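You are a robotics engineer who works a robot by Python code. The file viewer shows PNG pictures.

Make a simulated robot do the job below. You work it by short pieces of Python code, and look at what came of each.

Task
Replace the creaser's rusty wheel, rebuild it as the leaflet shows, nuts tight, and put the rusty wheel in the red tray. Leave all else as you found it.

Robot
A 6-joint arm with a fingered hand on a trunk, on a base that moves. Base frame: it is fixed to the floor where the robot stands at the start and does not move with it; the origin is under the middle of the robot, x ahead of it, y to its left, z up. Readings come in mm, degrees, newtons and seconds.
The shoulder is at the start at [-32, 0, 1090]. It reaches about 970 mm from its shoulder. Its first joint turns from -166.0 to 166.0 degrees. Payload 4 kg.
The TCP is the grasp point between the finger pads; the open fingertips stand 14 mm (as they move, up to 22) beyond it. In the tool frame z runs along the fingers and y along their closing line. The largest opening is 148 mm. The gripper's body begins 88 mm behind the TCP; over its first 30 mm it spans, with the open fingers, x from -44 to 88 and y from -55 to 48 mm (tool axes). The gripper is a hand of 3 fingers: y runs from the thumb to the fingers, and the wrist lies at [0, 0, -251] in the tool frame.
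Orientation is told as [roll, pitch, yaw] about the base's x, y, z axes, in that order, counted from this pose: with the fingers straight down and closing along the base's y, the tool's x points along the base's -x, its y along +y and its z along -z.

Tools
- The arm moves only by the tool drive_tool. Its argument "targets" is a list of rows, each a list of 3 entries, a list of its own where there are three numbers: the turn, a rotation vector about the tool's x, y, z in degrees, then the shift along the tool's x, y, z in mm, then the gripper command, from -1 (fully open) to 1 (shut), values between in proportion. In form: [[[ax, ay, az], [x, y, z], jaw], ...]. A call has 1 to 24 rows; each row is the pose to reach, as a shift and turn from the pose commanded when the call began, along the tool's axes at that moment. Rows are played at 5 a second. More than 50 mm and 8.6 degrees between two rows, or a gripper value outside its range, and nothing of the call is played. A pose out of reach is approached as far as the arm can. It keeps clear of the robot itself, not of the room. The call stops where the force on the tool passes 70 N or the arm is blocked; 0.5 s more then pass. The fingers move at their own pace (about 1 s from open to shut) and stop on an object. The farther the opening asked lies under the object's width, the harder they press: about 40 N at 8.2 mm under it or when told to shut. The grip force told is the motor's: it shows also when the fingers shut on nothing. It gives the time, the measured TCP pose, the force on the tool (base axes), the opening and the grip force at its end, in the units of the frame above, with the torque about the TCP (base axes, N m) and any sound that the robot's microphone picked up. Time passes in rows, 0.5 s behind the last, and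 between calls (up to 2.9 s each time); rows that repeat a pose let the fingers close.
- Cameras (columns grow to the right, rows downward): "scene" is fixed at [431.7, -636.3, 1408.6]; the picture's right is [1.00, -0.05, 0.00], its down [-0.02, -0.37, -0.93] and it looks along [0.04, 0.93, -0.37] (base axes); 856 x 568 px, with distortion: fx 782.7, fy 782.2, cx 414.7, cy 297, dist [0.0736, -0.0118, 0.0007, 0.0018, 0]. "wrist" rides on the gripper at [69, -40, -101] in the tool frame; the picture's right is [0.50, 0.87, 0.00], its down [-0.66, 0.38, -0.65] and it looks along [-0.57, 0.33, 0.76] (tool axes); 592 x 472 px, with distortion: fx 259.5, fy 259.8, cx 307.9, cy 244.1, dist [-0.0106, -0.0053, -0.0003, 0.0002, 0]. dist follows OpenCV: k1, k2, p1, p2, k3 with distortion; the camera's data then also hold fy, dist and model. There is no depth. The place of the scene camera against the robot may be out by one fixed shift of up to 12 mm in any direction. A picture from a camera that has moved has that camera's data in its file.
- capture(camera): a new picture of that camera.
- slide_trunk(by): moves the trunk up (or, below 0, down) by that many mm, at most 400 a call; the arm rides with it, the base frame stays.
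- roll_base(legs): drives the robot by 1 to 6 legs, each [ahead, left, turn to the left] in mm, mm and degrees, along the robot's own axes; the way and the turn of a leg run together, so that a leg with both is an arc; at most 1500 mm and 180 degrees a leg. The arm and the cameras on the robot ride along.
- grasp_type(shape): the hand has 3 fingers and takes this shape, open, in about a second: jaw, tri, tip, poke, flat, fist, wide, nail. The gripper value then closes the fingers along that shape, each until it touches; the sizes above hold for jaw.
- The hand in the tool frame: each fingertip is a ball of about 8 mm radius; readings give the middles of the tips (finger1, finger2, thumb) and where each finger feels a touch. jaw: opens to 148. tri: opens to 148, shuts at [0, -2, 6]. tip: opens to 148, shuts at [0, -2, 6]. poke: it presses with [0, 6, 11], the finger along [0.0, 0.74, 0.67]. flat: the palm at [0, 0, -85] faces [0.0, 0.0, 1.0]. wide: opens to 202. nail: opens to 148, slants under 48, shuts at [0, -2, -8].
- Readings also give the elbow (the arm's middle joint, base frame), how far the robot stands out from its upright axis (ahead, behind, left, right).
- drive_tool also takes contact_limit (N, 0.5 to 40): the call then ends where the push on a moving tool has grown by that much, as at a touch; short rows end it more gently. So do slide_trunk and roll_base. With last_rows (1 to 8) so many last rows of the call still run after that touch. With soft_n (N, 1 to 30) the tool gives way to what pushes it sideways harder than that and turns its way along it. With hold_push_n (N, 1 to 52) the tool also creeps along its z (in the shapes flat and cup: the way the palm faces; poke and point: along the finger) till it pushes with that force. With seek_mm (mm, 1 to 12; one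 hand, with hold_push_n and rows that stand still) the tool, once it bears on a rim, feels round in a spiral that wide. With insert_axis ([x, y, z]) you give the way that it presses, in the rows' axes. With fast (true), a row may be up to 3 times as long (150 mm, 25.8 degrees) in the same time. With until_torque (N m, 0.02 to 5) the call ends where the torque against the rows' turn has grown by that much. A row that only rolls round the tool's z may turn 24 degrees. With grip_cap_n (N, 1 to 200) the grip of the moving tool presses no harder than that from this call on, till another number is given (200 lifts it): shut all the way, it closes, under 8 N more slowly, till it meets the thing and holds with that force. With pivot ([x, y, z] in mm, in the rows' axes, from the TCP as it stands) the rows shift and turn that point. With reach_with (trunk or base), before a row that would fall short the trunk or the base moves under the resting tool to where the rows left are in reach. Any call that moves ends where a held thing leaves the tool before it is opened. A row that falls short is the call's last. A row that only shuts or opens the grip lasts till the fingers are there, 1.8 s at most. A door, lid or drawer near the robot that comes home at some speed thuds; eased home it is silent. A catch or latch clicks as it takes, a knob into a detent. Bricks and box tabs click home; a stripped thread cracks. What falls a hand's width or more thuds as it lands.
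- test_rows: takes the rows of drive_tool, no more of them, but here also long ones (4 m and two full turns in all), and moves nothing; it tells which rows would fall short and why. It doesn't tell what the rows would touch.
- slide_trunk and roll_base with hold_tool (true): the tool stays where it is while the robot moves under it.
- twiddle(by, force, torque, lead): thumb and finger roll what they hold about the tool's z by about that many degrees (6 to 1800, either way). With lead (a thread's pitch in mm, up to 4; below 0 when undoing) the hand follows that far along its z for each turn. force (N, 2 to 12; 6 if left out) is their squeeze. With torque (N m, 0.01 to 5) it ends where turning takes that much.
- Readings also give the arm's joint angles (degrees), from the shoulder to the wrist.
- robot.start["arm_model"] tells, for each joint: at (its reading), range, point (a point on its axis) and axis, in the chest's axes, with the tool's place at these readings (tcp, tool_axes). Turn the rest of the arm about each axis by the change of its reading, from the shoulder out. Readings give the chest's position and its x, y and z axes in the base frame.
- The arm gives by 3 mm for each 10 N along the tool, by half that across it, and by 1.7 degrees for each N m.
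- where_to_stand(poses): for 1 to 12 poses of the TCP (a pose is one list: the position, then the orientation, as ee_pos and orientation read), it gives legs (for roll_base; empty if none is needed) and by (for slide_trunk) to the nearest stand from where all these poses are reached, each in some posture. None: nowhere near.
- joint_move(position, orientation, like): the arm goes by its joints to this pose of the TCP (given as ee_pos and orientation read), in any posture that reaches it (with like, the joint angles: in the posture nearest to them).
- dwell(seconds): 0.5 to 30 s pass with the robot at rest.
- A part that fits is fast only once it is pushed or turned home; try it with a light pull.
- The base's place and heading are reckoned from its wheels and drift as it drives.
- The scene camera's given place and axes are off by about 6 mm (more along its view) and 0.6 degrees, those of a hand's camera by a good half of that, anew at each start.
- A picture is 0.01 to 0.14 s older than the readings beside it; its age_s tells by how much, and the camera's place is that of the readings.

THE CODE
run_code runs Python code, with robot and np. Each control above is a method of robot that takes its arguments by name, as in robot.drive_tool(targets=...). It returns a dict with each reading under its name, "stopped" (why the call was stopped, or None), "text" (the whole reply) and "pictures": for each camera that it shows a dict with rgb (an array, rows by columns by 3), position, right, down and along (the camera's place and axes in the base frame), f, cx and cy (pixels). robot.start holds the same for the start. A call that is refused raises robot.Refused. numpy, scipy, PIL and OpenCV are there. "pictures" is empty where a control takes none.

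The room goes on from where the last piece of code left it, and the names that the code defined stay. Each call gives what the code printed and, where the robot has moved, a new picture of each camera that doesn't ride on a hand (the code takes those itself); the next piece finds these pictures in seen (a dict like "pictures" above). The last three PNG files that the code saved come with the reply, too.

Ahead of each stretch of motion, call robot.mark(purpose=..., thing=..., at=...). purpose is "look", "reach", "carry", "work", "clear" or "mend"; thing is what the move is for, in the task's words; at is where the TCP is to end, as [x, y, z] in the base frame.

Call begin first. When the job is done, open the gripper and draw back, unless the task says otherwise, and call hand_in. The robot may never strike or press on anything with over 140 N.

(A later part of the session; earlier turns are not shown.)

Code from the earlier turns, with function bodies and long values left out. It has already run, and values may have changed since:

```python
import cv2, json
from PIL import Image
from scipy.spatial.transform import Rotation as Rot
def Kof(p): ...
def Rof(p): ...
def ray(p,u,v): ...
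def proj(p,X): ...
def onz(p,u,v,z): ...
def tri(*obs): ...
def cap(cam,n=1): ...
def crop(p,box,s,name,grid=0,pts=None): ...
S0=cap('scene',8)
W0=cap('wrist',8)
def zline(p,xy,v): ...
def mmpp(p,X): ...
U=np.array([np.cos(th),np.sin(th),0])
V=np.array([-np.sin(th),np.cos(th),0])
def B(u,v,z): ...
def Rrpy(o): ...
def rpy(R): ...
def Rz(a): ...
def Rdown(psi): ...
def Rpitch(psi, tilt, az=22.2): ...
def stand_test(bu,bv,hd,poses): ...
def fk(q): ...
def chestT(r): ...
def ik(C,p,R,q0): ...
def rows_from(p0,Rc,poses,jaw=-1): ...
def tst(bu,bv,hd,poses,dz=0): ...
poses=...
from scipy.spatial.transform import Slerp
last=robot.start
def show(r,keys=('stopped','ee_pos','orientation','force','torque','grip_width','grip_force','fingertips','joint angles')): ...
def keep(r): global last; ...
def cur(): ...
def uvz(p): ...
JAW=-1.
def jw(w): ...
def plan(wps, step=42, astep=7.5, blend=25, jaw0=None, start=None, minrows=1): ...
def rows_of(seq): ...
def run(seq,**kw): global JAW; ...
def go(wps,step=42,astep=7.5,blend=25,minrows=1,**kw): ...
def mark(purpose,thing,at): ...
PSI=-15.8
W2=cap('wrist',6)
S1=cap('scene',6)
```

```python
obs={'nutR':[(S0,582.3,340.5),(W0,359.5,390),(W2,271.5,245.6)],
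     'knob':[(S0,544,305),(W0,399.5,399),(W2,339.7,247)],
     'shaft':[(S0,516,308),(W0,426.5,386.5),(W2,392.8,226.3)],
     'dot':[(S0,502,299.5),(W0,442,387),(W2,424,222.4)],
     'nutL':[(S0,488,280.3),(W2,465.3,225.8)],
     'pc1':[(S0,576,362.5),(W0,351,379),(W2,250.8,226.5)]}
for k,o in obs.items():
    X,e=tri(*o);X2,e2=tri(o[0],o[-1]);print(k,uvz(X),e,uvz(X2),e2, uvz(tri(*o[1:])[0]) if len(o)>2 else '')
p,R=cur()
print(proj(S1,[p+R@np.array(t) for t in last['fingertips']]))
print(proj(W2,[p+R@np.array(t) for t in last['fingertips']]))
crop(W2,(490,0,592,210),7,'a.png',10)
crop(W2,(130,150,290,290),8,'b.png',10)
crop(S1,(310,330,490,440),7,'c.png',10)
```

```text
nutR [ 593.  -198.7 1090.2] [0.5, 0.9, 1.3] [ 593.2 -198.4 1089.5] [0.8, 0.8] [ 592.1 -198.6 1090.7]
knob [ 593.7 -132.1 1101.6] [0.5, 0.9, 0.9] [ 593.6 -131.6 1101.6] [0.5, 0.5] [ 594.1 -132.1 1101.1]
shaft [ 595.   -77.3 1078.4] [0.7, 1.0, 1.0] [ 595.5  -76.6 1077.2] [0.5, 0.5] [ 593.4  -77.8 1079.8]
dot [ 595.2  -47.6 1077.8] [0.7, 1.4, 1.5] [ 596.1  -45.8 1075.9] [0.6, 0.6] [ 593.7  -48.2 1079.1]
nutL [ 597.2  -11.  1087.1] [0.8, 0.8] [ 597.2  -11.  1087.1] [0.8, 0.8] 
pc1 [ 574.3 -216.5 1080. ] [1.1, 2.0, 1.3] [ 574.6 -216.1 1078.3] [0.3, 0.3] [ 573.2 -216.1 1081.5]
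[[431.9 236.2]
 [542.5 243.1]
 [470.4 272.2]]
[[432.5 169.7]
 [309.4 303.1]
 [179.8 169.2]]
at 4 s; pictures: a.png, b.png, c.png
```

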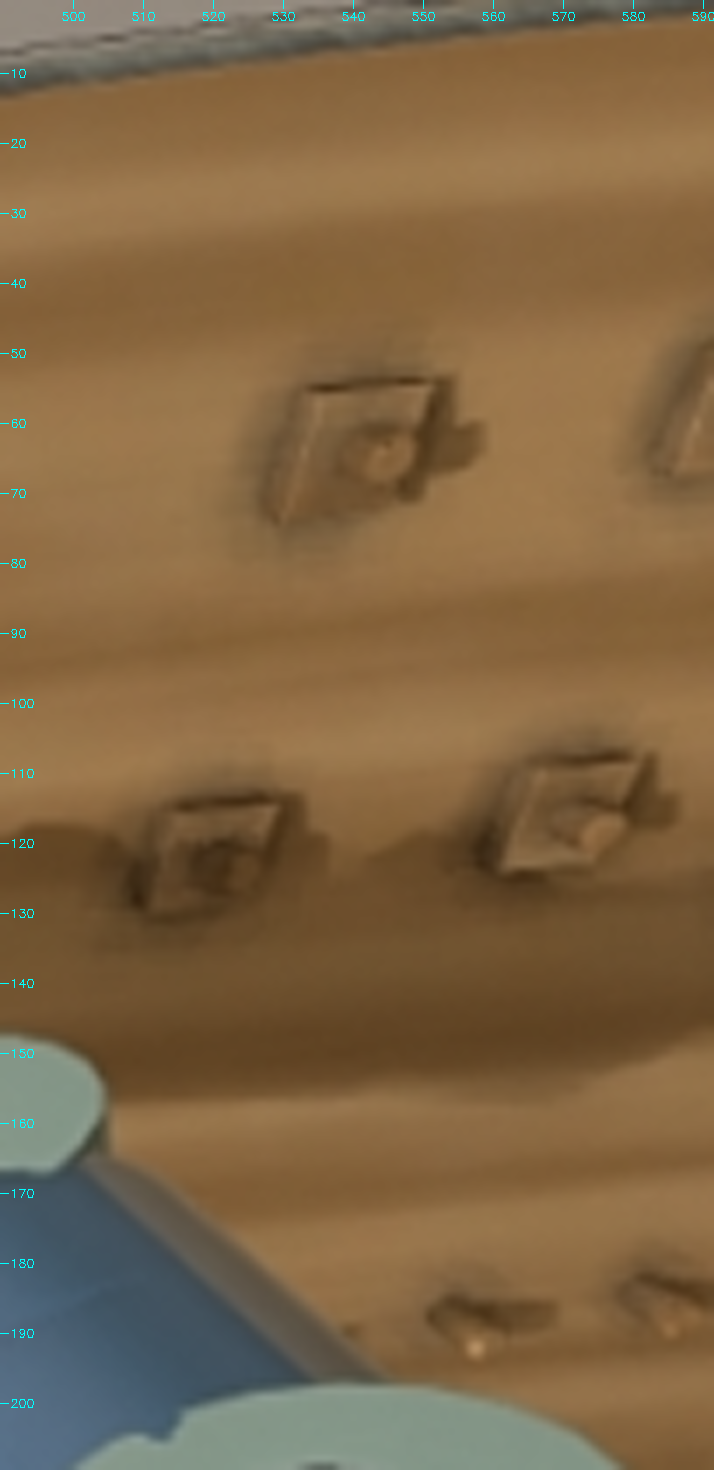

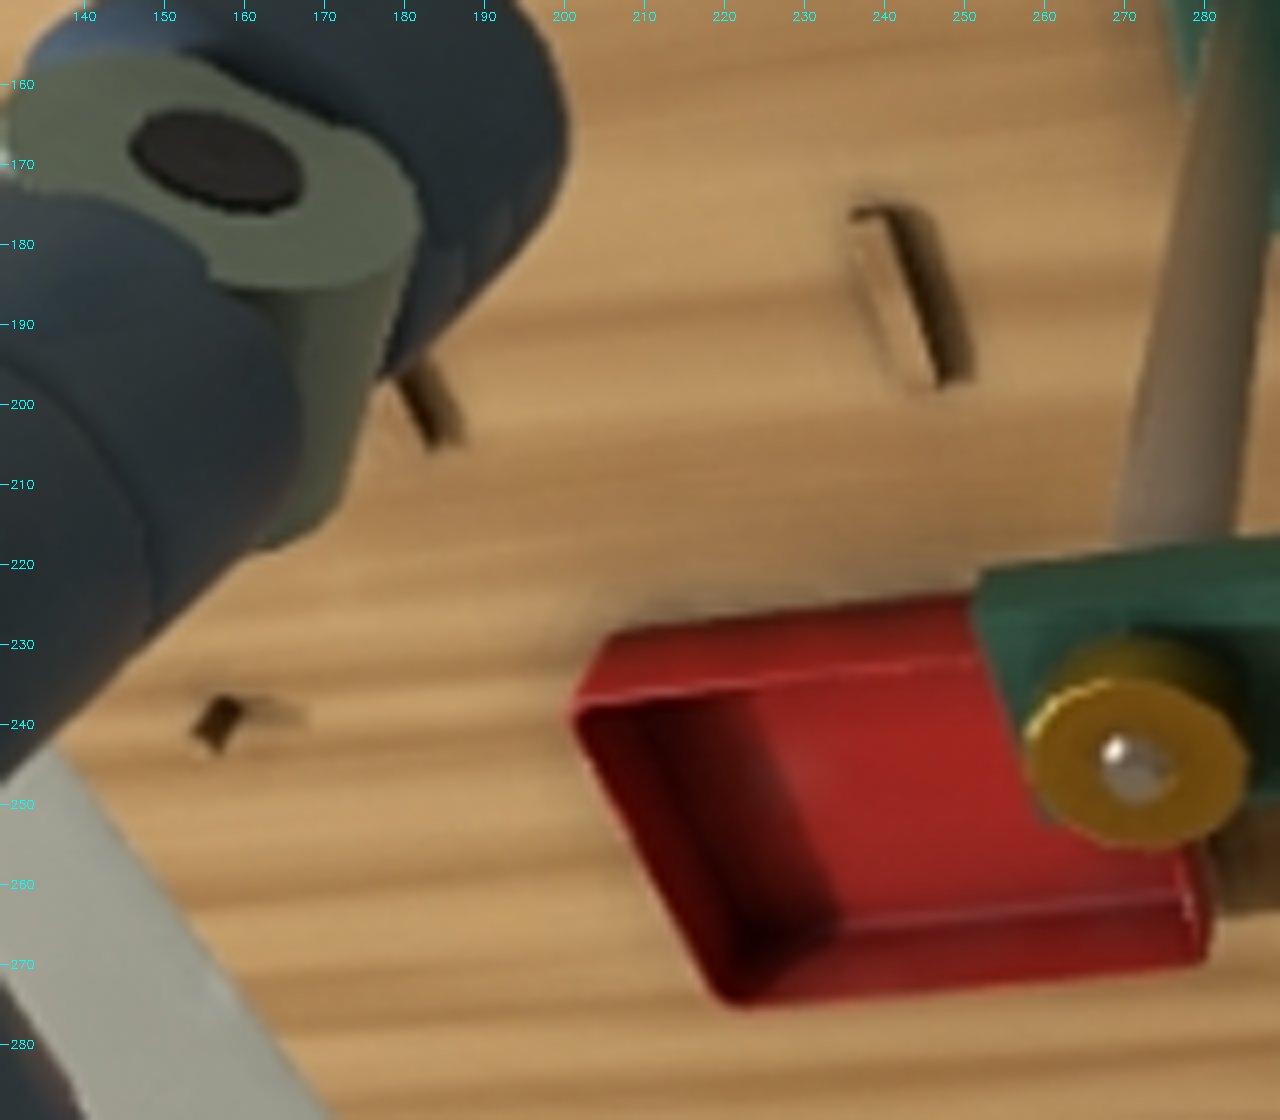

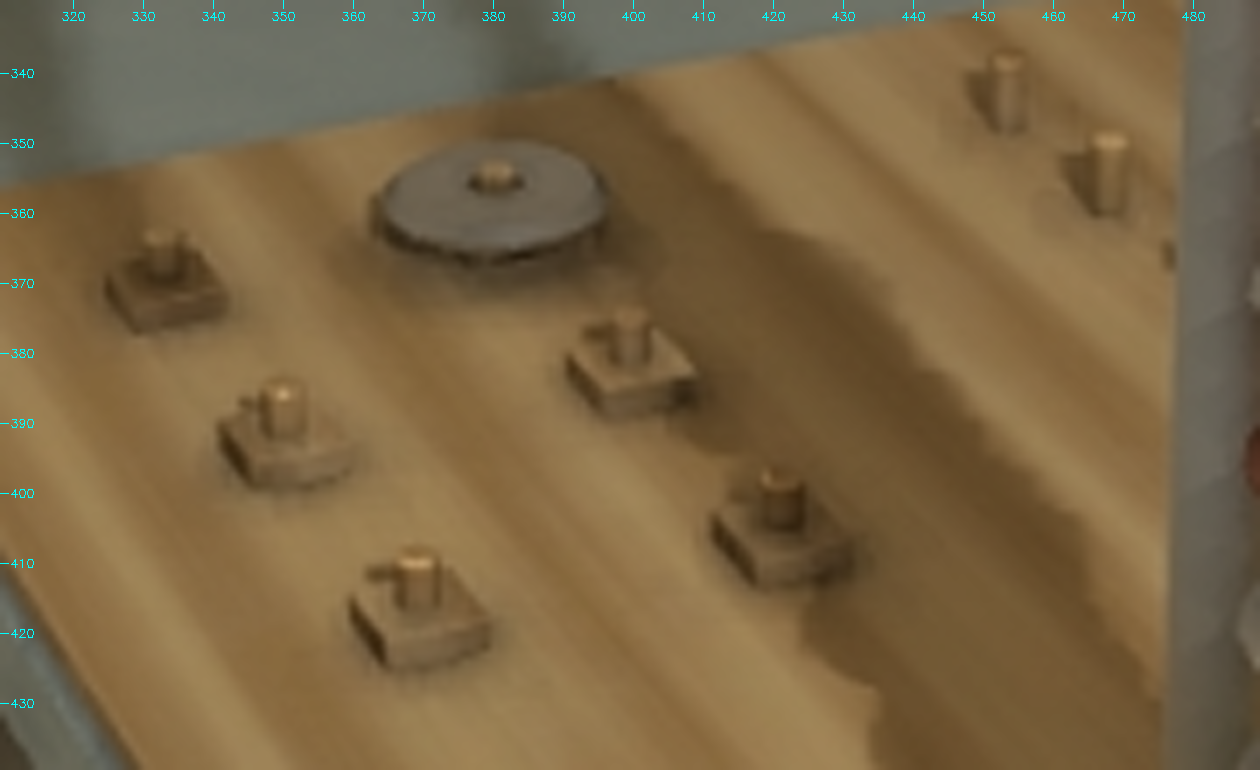

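```python
mark('reach','orange knob of the creaser',B(593.5,-132,1096))
go([(B(580,-135,1165),Rdown(PSI),jw(85)),(B(593.5,-132,1135),Rdown(PSI),jw(76))],step=35)
W3=cap('wrist',6);S2=cap('scene',6);R3=last
crop(W3,(0,0,592,472),2,'a.png',50)
crop(S2,(430,120,660,380),5,'b.png',10)
```

```text
stopped: None | ee_pos: [600.7, 100.0, 1133.8] | orientation: [-0.1, 0.1, -15.4] | force: [-0.3, 0.3, 0.2] | torque: [0.01, -0.01, 0.01] | grip_width: 75.3 | grip_force: 0.1 | fingertips: [[38.5, 23.2, 4.9], [-39.0, 23.3, 6.7], [-0.4, -45.7, 6.5]] | joint angles: [-13.2, 18.9, 0.0, 71.5, -2.1, 80.7, -61.1]
   > joints allow a turn about the tool's z of: [230.0, -110.0]
at 5 s; pictures: scene, a.png, b.png
```

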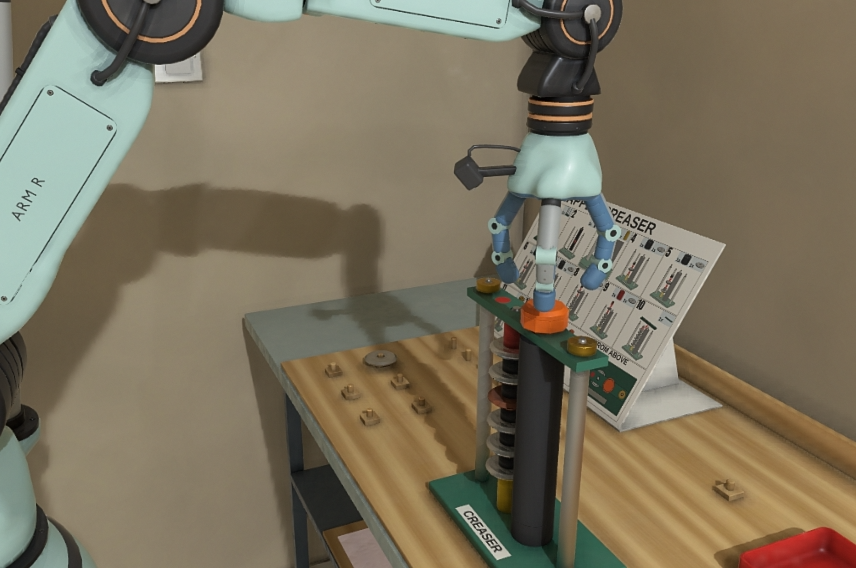

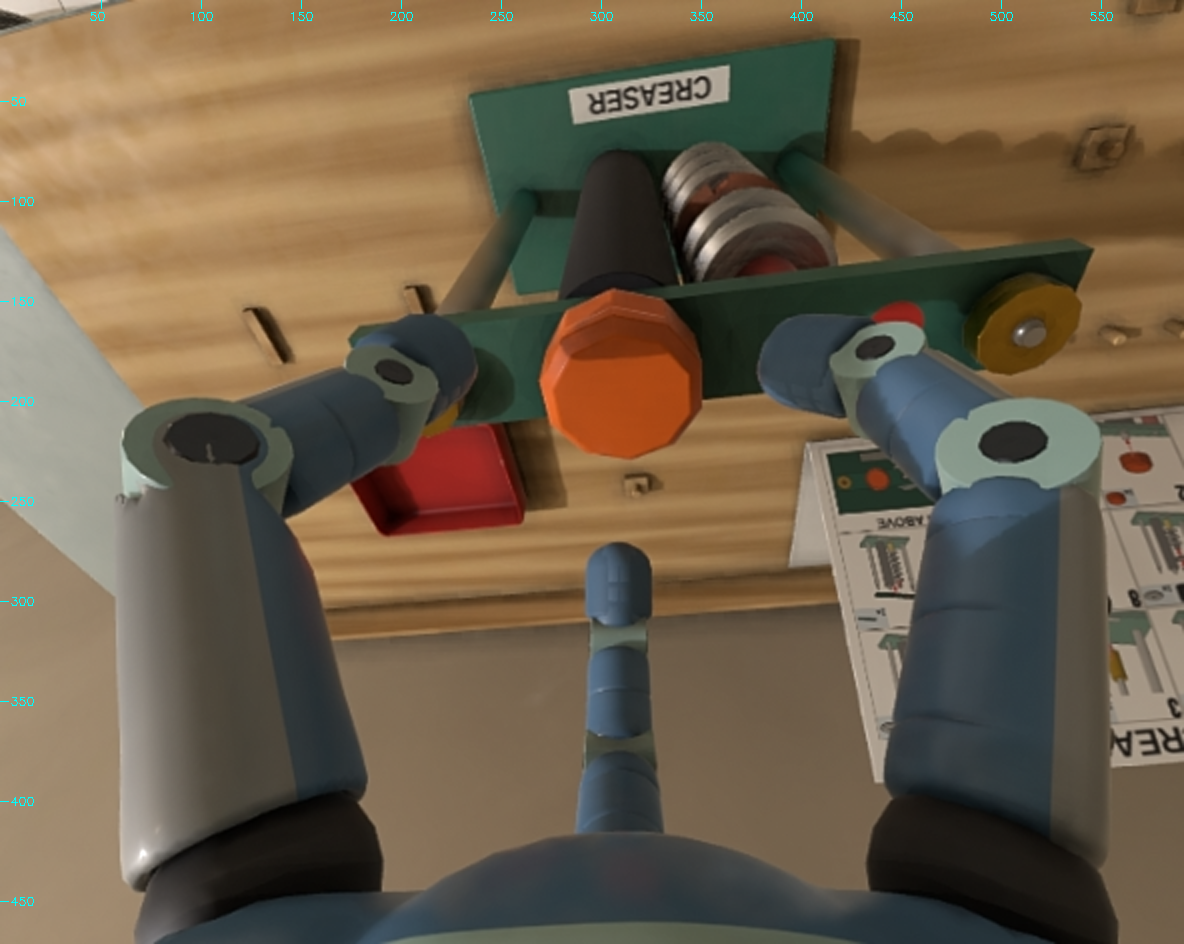

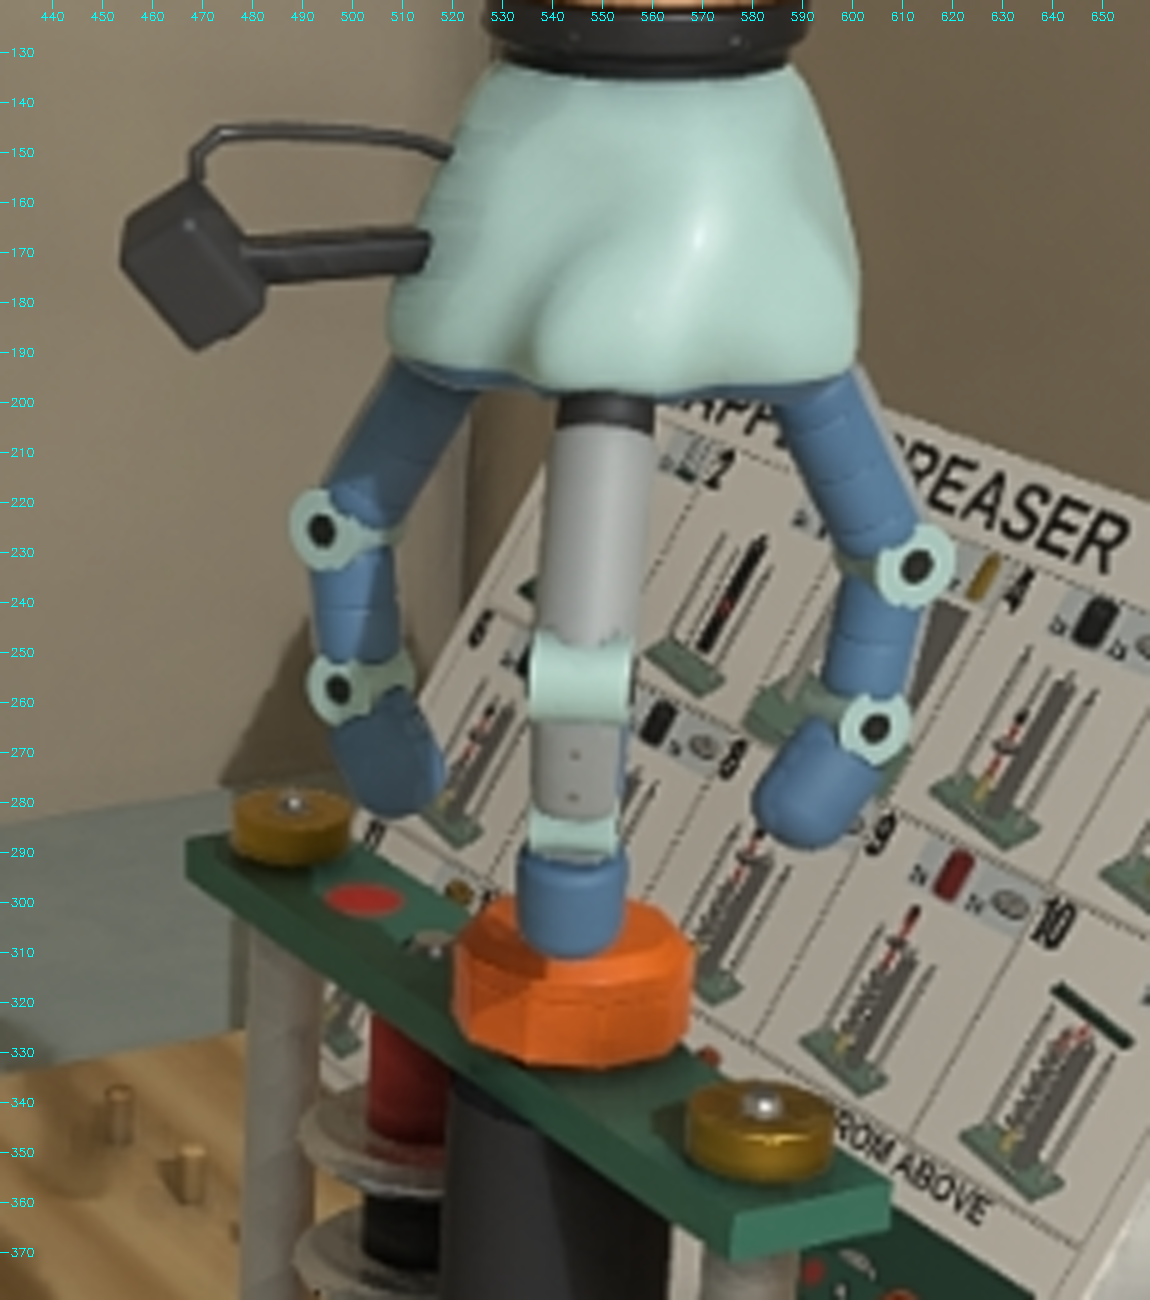

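```python
im=cv2.resize(W3['rgb'][195:310,535:592],None,fx=10,fy=10,interpolation=cv2.INTER_CUBIC)[::-1,::-1];Image.fromarray(im).save('a.png')
crop(W3,(255,130,365,240),10,'b.png',10)
crop(W3,(470,105,592,200),10,'c.png',10)
```

```text
at 5 s; pictures: a.png, b.png, c.png
```

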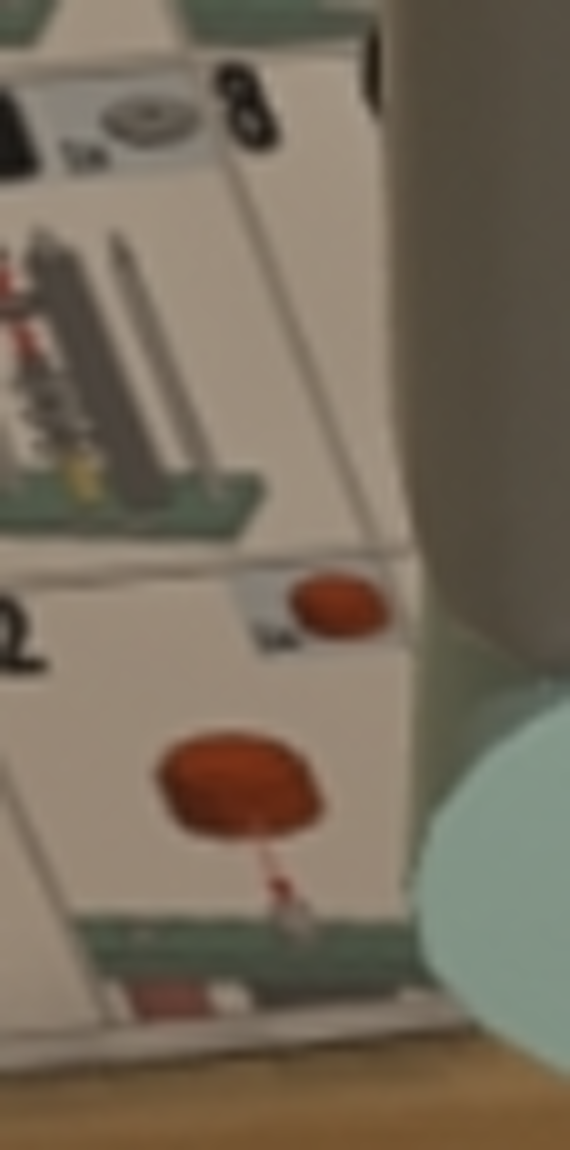

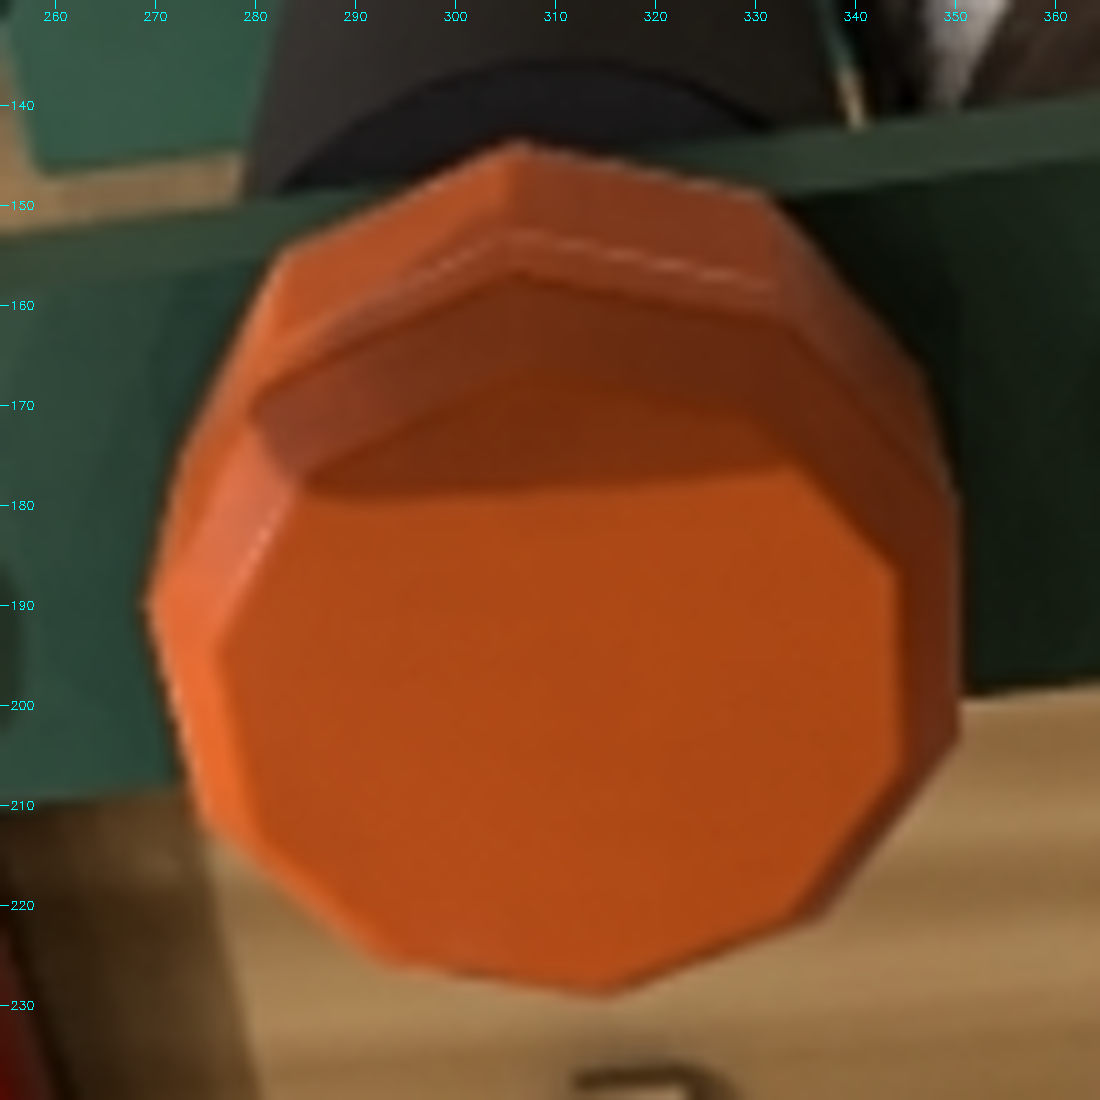

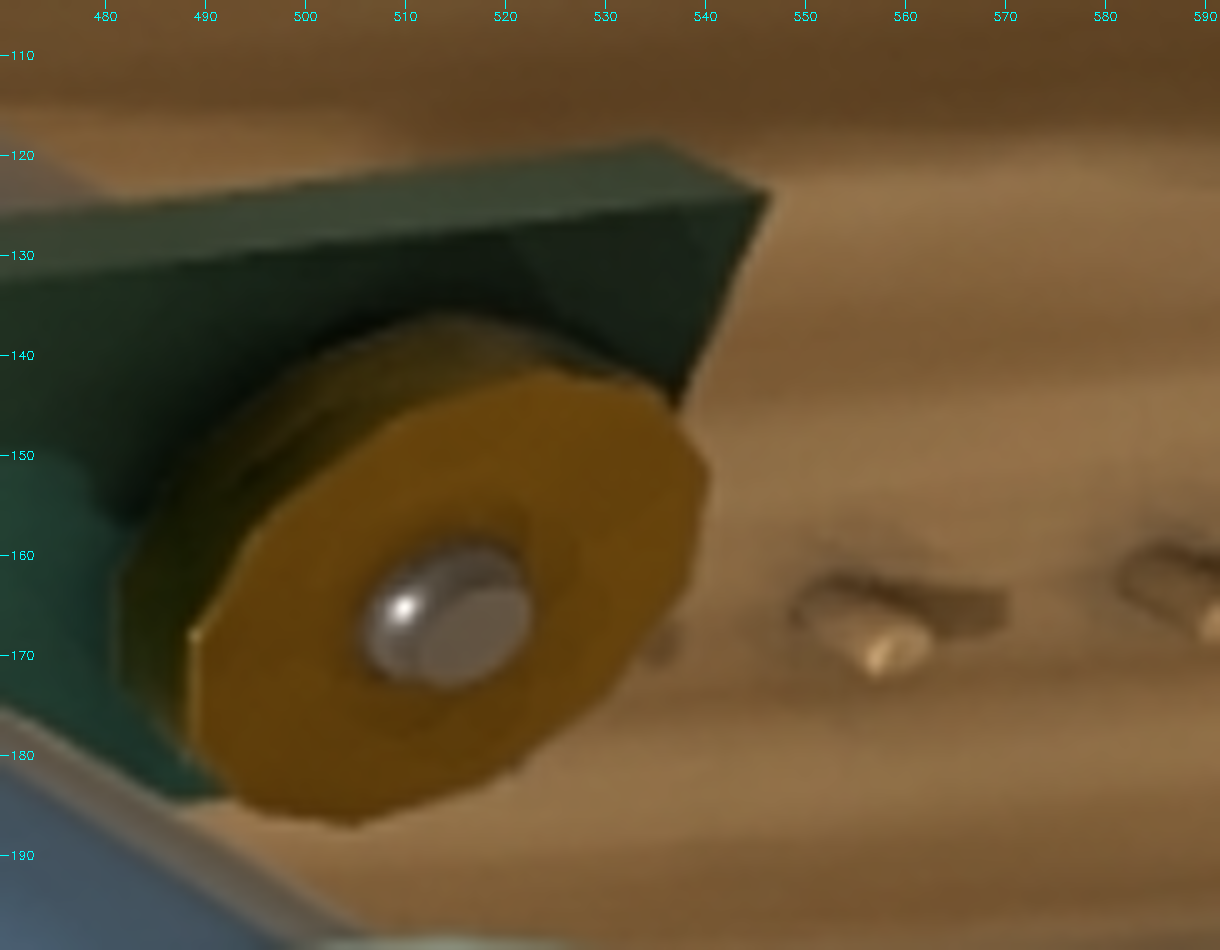

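```python
kv=[(276.2,195),(284.5,177.5),(306.5,167),(330,171.5),(344,187),(344.5,205),(333.5,219.5),(314.5,228.5),(293.5,225),(280.5,213)]
def circ(P):
    P=np.array(P)[:,:2];A=np.c_[2*P,np.ones(len(P))];s=np.linalg.lstsq(A,(P**2).sum(1),rcond=None)[0];return s[:2],np.sqrt(s[2]+s[0]**2+s[1]**2)
for z in (1100,1101.5,1103):
    Pk=np.array([onz(W3,u,v,z) for u,v in kv]);c,r=circ(Pk);print(z,uvz([*c,z]),r)
kc=proj(W3,[*circ([onz(W3,u,v,1101.5) for u,v in kv])[0],1101.5]);print(kc)
print(uvz(tri((W2,339.7,247),(W3,*kc))[0]),uvz(tri((S0,544,305),(W3,*kc))[0]),uvz(tri((W2,465.8,226.7),(W3,516.5,168))[0]),uvz(tri((S0,488,279),(W3,516.5,168))[0]))
c,r=circ([onz(W3,u,v,1101.5) for u,v in kv])
print('vertex azimuths (bench)',np.sort([(np.degrees(np.arctan2(*(onz(W3,u,v,1101.5)[:2]-c)[::-1]))-22.2)%360 for u,v in kv]))
```

```text
1100 [ 596.7 -132.3 1100. ] 20.70121034829719
1101.5 [ 595.8 -132.2 1101.5] 20.46808861013281
1103 [ 594.9 -132.1 1103. ] 20.2349668719838
[310.6 200.3]
[ 599.6 -131.9 1094.7] [ 594.6 -131.9 1102.3] [ 597.8   -9.7 1087.5] [ 598.4   -9.4 1088.4]
vertex azimuths (bench) [ 38.4  73.2 107.  142.3 178.9 217.4 252.3 288.3 321.6 359.5]
at 5 s; pictures: none, as the robot has not moved
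```

```python
CMD=[np.array([601.2,102.6,1134.9]),Rdown(-15.6)]
def rows_of(seq):
    p0,Rc=CMD
    return [[list(map(float,Rot.from_matrix(Rc.T@R).as_rotvec(degrees=True))),list(map(float,Rc.T@(p-p0))),j] for p,R,j in seq]
def run(seq,**kw):
    global JAW
    assert len(seq)<=24,len(seq)
    r=robot.drive_tool(targets=rows_of(seq),**kw); JAW=seq[-1][2]; keep(r)
    if r['stopped'] or any(k in kw for k in('hold_push_n','soft_n')) or 'short' in r['text']:
        CMD[0],CMD[1]=cur(); print('   (CMD reset to the reading)')
    else: CMD[0],CMD[1]=seq[-1][0].copy(),seq[-1][1].copy()
    p,R=cur();print('   uvz',uvz(p),'meas-cmd',uvz(p-CMD[0]),Rot.from_matrix(R@CMD[1].T).as_rotvec(degrees=True),'F uvz',uvz(r['force']))
    return r
def mk(wps,step=42,astep=7.5,blend=25,minrows=1,start=None,jaw0=None): return plan(wps,step,astep,blend,jaw0=jaw0,start=tuple(CMD) if start is None else start,minrows=minrows)
def go(wps,step=42,astep=7.5,blend=25,minrows=1,tail=(),**kw):
    s=mk(wps,step,astep,blend,minrows)
    for j in tail: s.append((s[-1][0],s[-1][1],j))
    return run(s,**kw)
def tips():
    p,R=cur();T=np.array([p+R@np.array(t) for t in last['fingertips']]);c,r=circ(T);print('   tips centre uvz',uvz([*c,T[:,2].mean()]),'r',round(r,1),'z',T[:,2]);return np.array([*c,T[:,2].mean()])
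mark('reach','orange knob of the creaser',B(595.2,-132,1096))
go([(B(595.6,-130.8,1096.5),Rdown(PSI),jw(70))],step=16,tail=[1,1],grip_cap_n=30)
tips()
W4=cap('wrist',3);crop(W4,(0,0,592,472),2,'a.png',50)
S3=cap('scene',3);crop(S3,(450,220,650,400),5,'b.png',10)
```

```text
stopped: None | ee_pos: [600.8, 103.8, 1095.3] | orientation: [-0.2, 0.0, -16.0] | force: [0.7, 0.0, -0.6] | torque: [-0.03, 0.01, -0.01] | grip_width: 42.5 | grip_force: 29.8 | fingertips: [[23.9, 12.5, 5.8], [-23.0, 12.7, 4.9], [0.4, -28.5, 5.0]] | joint angles: [-13.3, 19.7, 0.0, 76.6, -2.2, 74.9, -60.3]
   > mean force: [0.38, -0.53, 1.01]
   > touch: [[20.6, 10.9, 4.9], [-17.6, 10.8, 5.9], [1.3, -23.8, 6.3]]
   > joints allow a turn about the tool's z of: [230.0, -110.0]
   uvz [ 595.5 -130.9 1095.3] meas-cmd [-0.1 -0.1 -1.2] [-0.2  0.1 -0.2] F uvz [ 0.6 -0.3 -0.6]
   tips centre uvz [ 594.4 -131.7 1090.1] r 27.2 z [1089.5 1090.4 1090.4]
at 8 s; pictures: scene, a.png, b.png
```

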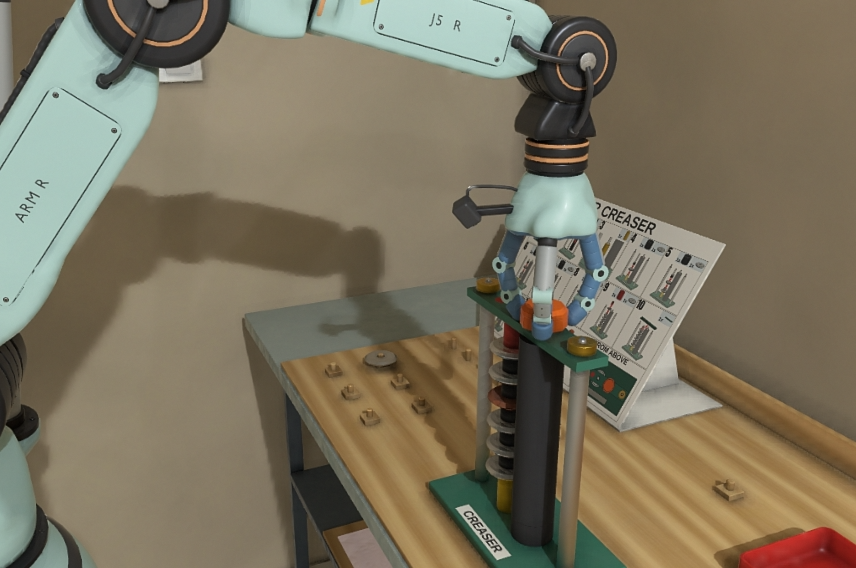

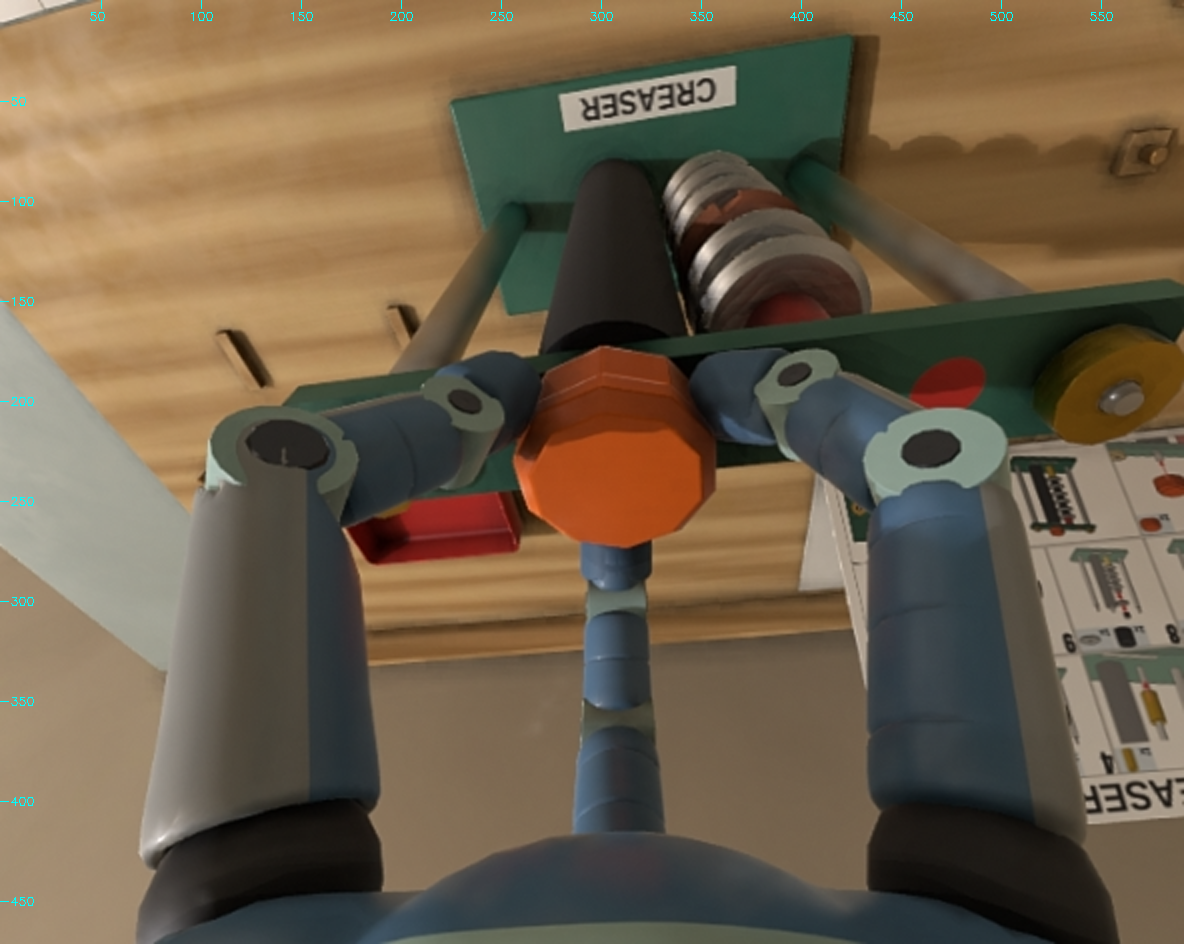

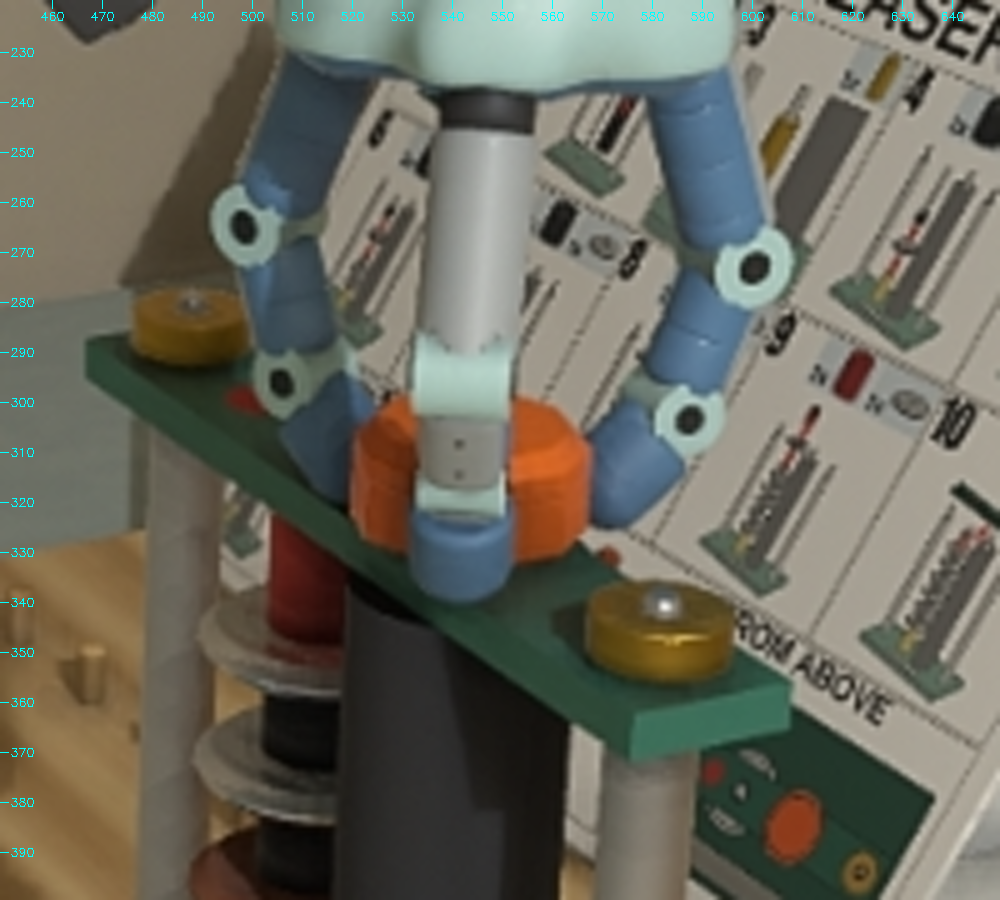

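```python
KNOB_GRIP=(cur(),CMD[0].copy(),last['fingertips'])
mark('work','orange knob of the creaser',CMD[0]+[0,0,40])
go([(CMD[0]+[0,0,8],CMD[1],1)],step=2.5,contact_limit=30)
tips()
S3=cap('scene',3);crop(S3,(420,220,660,568),4,'b.png',10)
```

```text
stopped: None | ee_pos: [600.1, 104.4, 1103.3] | orientation: [-0.2, 0.0, -16.0] | force: [0.3, -1.0, -0.4] | torque: [0.0, 0.0, -0.05] | grip_width: 42.4 | grip_force: 29.9 | fingertips: [[23.9, 12.5, 5.8], [-22.1, 12.2, 4.7], [0.8, -27.5, 5.5]] | joint angles: [-13.4, 19.6, 0.0, 75.4, -2.2, 76.1, -60.2]
   > touch: [[19.7, 11.2, 4.8], [-17.8, 10.6, 4.5], [0.7, -23.8, 4.3]]
   > joints allow a turn about the tool's z of: [230.0, -110.0]
   > heard: pop
   uvz [ 595.1 -130.1 1103.3] meas-cmd [-0.5  0.7 -1.2] [-0.2  0.1 -0.2] F uvz [-0.1 -1.  -0.4]
   tips centre uvz [ 593.7 -130.2 1098. ] r 26.6 z [1097.5 1098.6 1097.9]
at 9 s; pictures: scene, b.png
```

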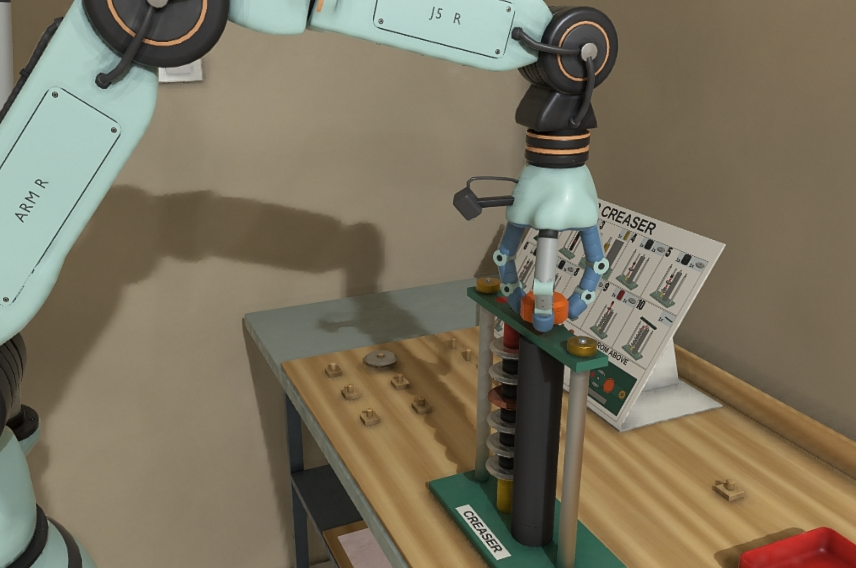

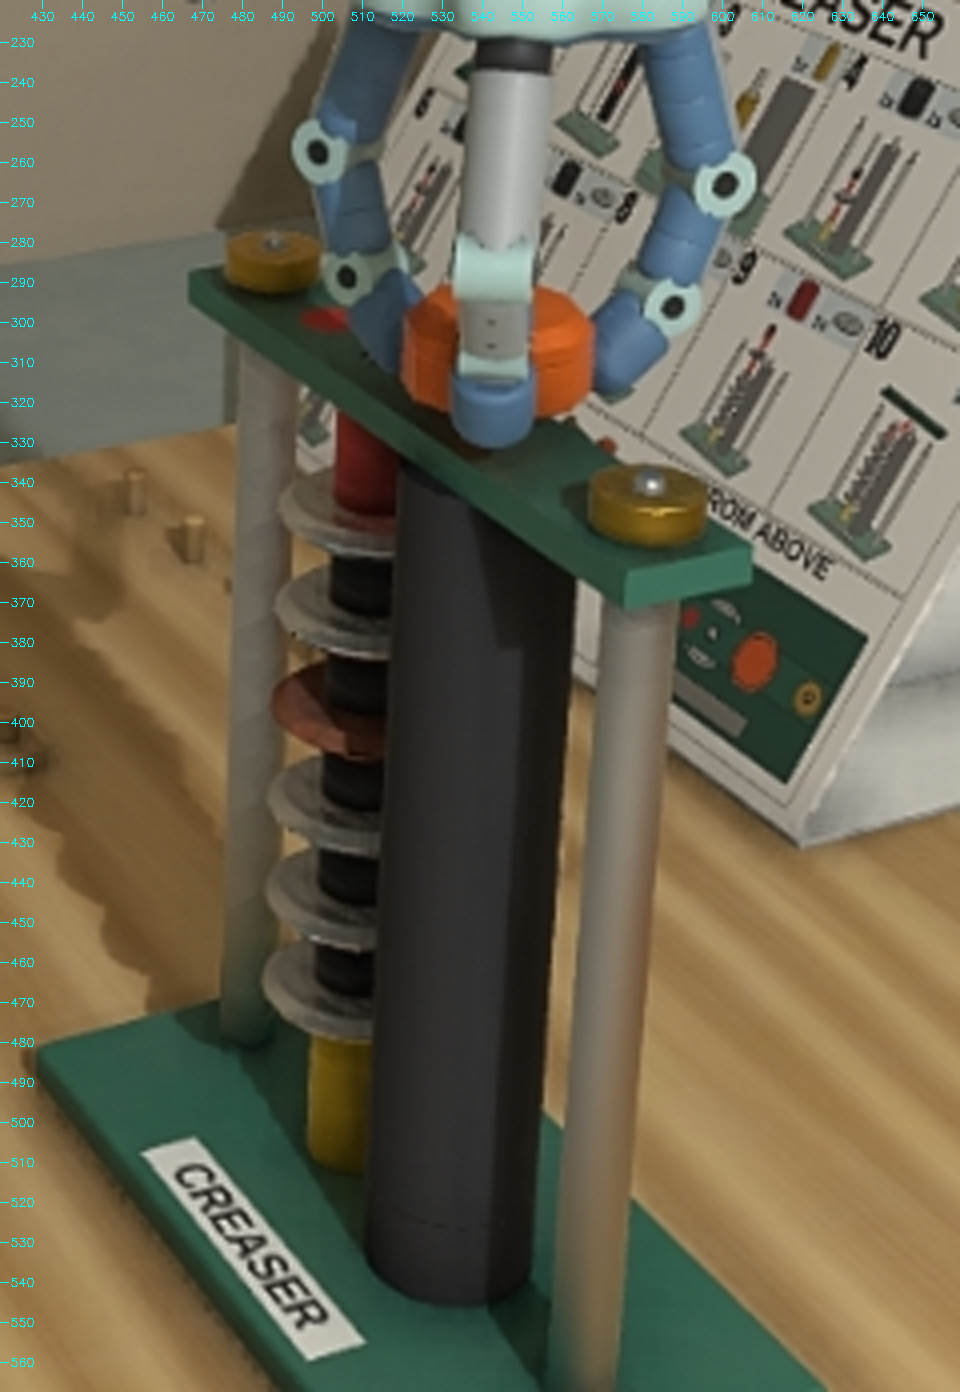

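```python
KN=B(520,-330,816)
mark('carry','orange knob of the creaser',KN)
R=CMD[1]
go([(CMD[0]+[0,0,14],R,1),(CMD[0]+[0,0,50],R,1),(B(535,-310,1135),R,1),(B(520,-330,1000),R,1),(B(520,-330,838),R,1)],blend=35,step=40)
W5=cap('wrist',4);R5=last;crop(W5,(0,0,592,472),2,'a.png',50)
S4=cap('scene',6);crop(S4,(455,265,625,425),8,'b.png',10)
tips()
```

```text
stopped: None | ee_pos: [604.2, -109.0, 837.9] | orientation: [-0.2, 0.1, -16.0] | force: [0.0, 0.2, -1.0] | torque: [0.0, -0.01, -0.02] | grip_width: 42.6 | grip_force: 29.6 | fingertips: [[23.9, 14.1, 5.2], [-22.4, 12.5, 4.4], [0.8, -27.5, 5.5]] | joint angles: [10.0, 37.4, 0.0, 91.8, 2.3, 42.0, -85.6]
   > touch: [[20.1, 12.2, 5.0], [-18.0, 11.8, 5.4], [1.0, -23.0, 4.2]]
   > joints allow a turn about the tool's z of: [250.0, -80.0]
   uvz [ 518.2 -329.2  837.9] meas-cmd [-1.8  0.8 -0.1] [-0.2  0.2 -0.2] F uvz [ 0.1  0.2 -1. ]
   tips centre uvz [ 516.9 -328.9  832.9] r 27.0 z [832.7 833.4 832.5]
at 13 s; pictures: scene, a.png, b.png
```

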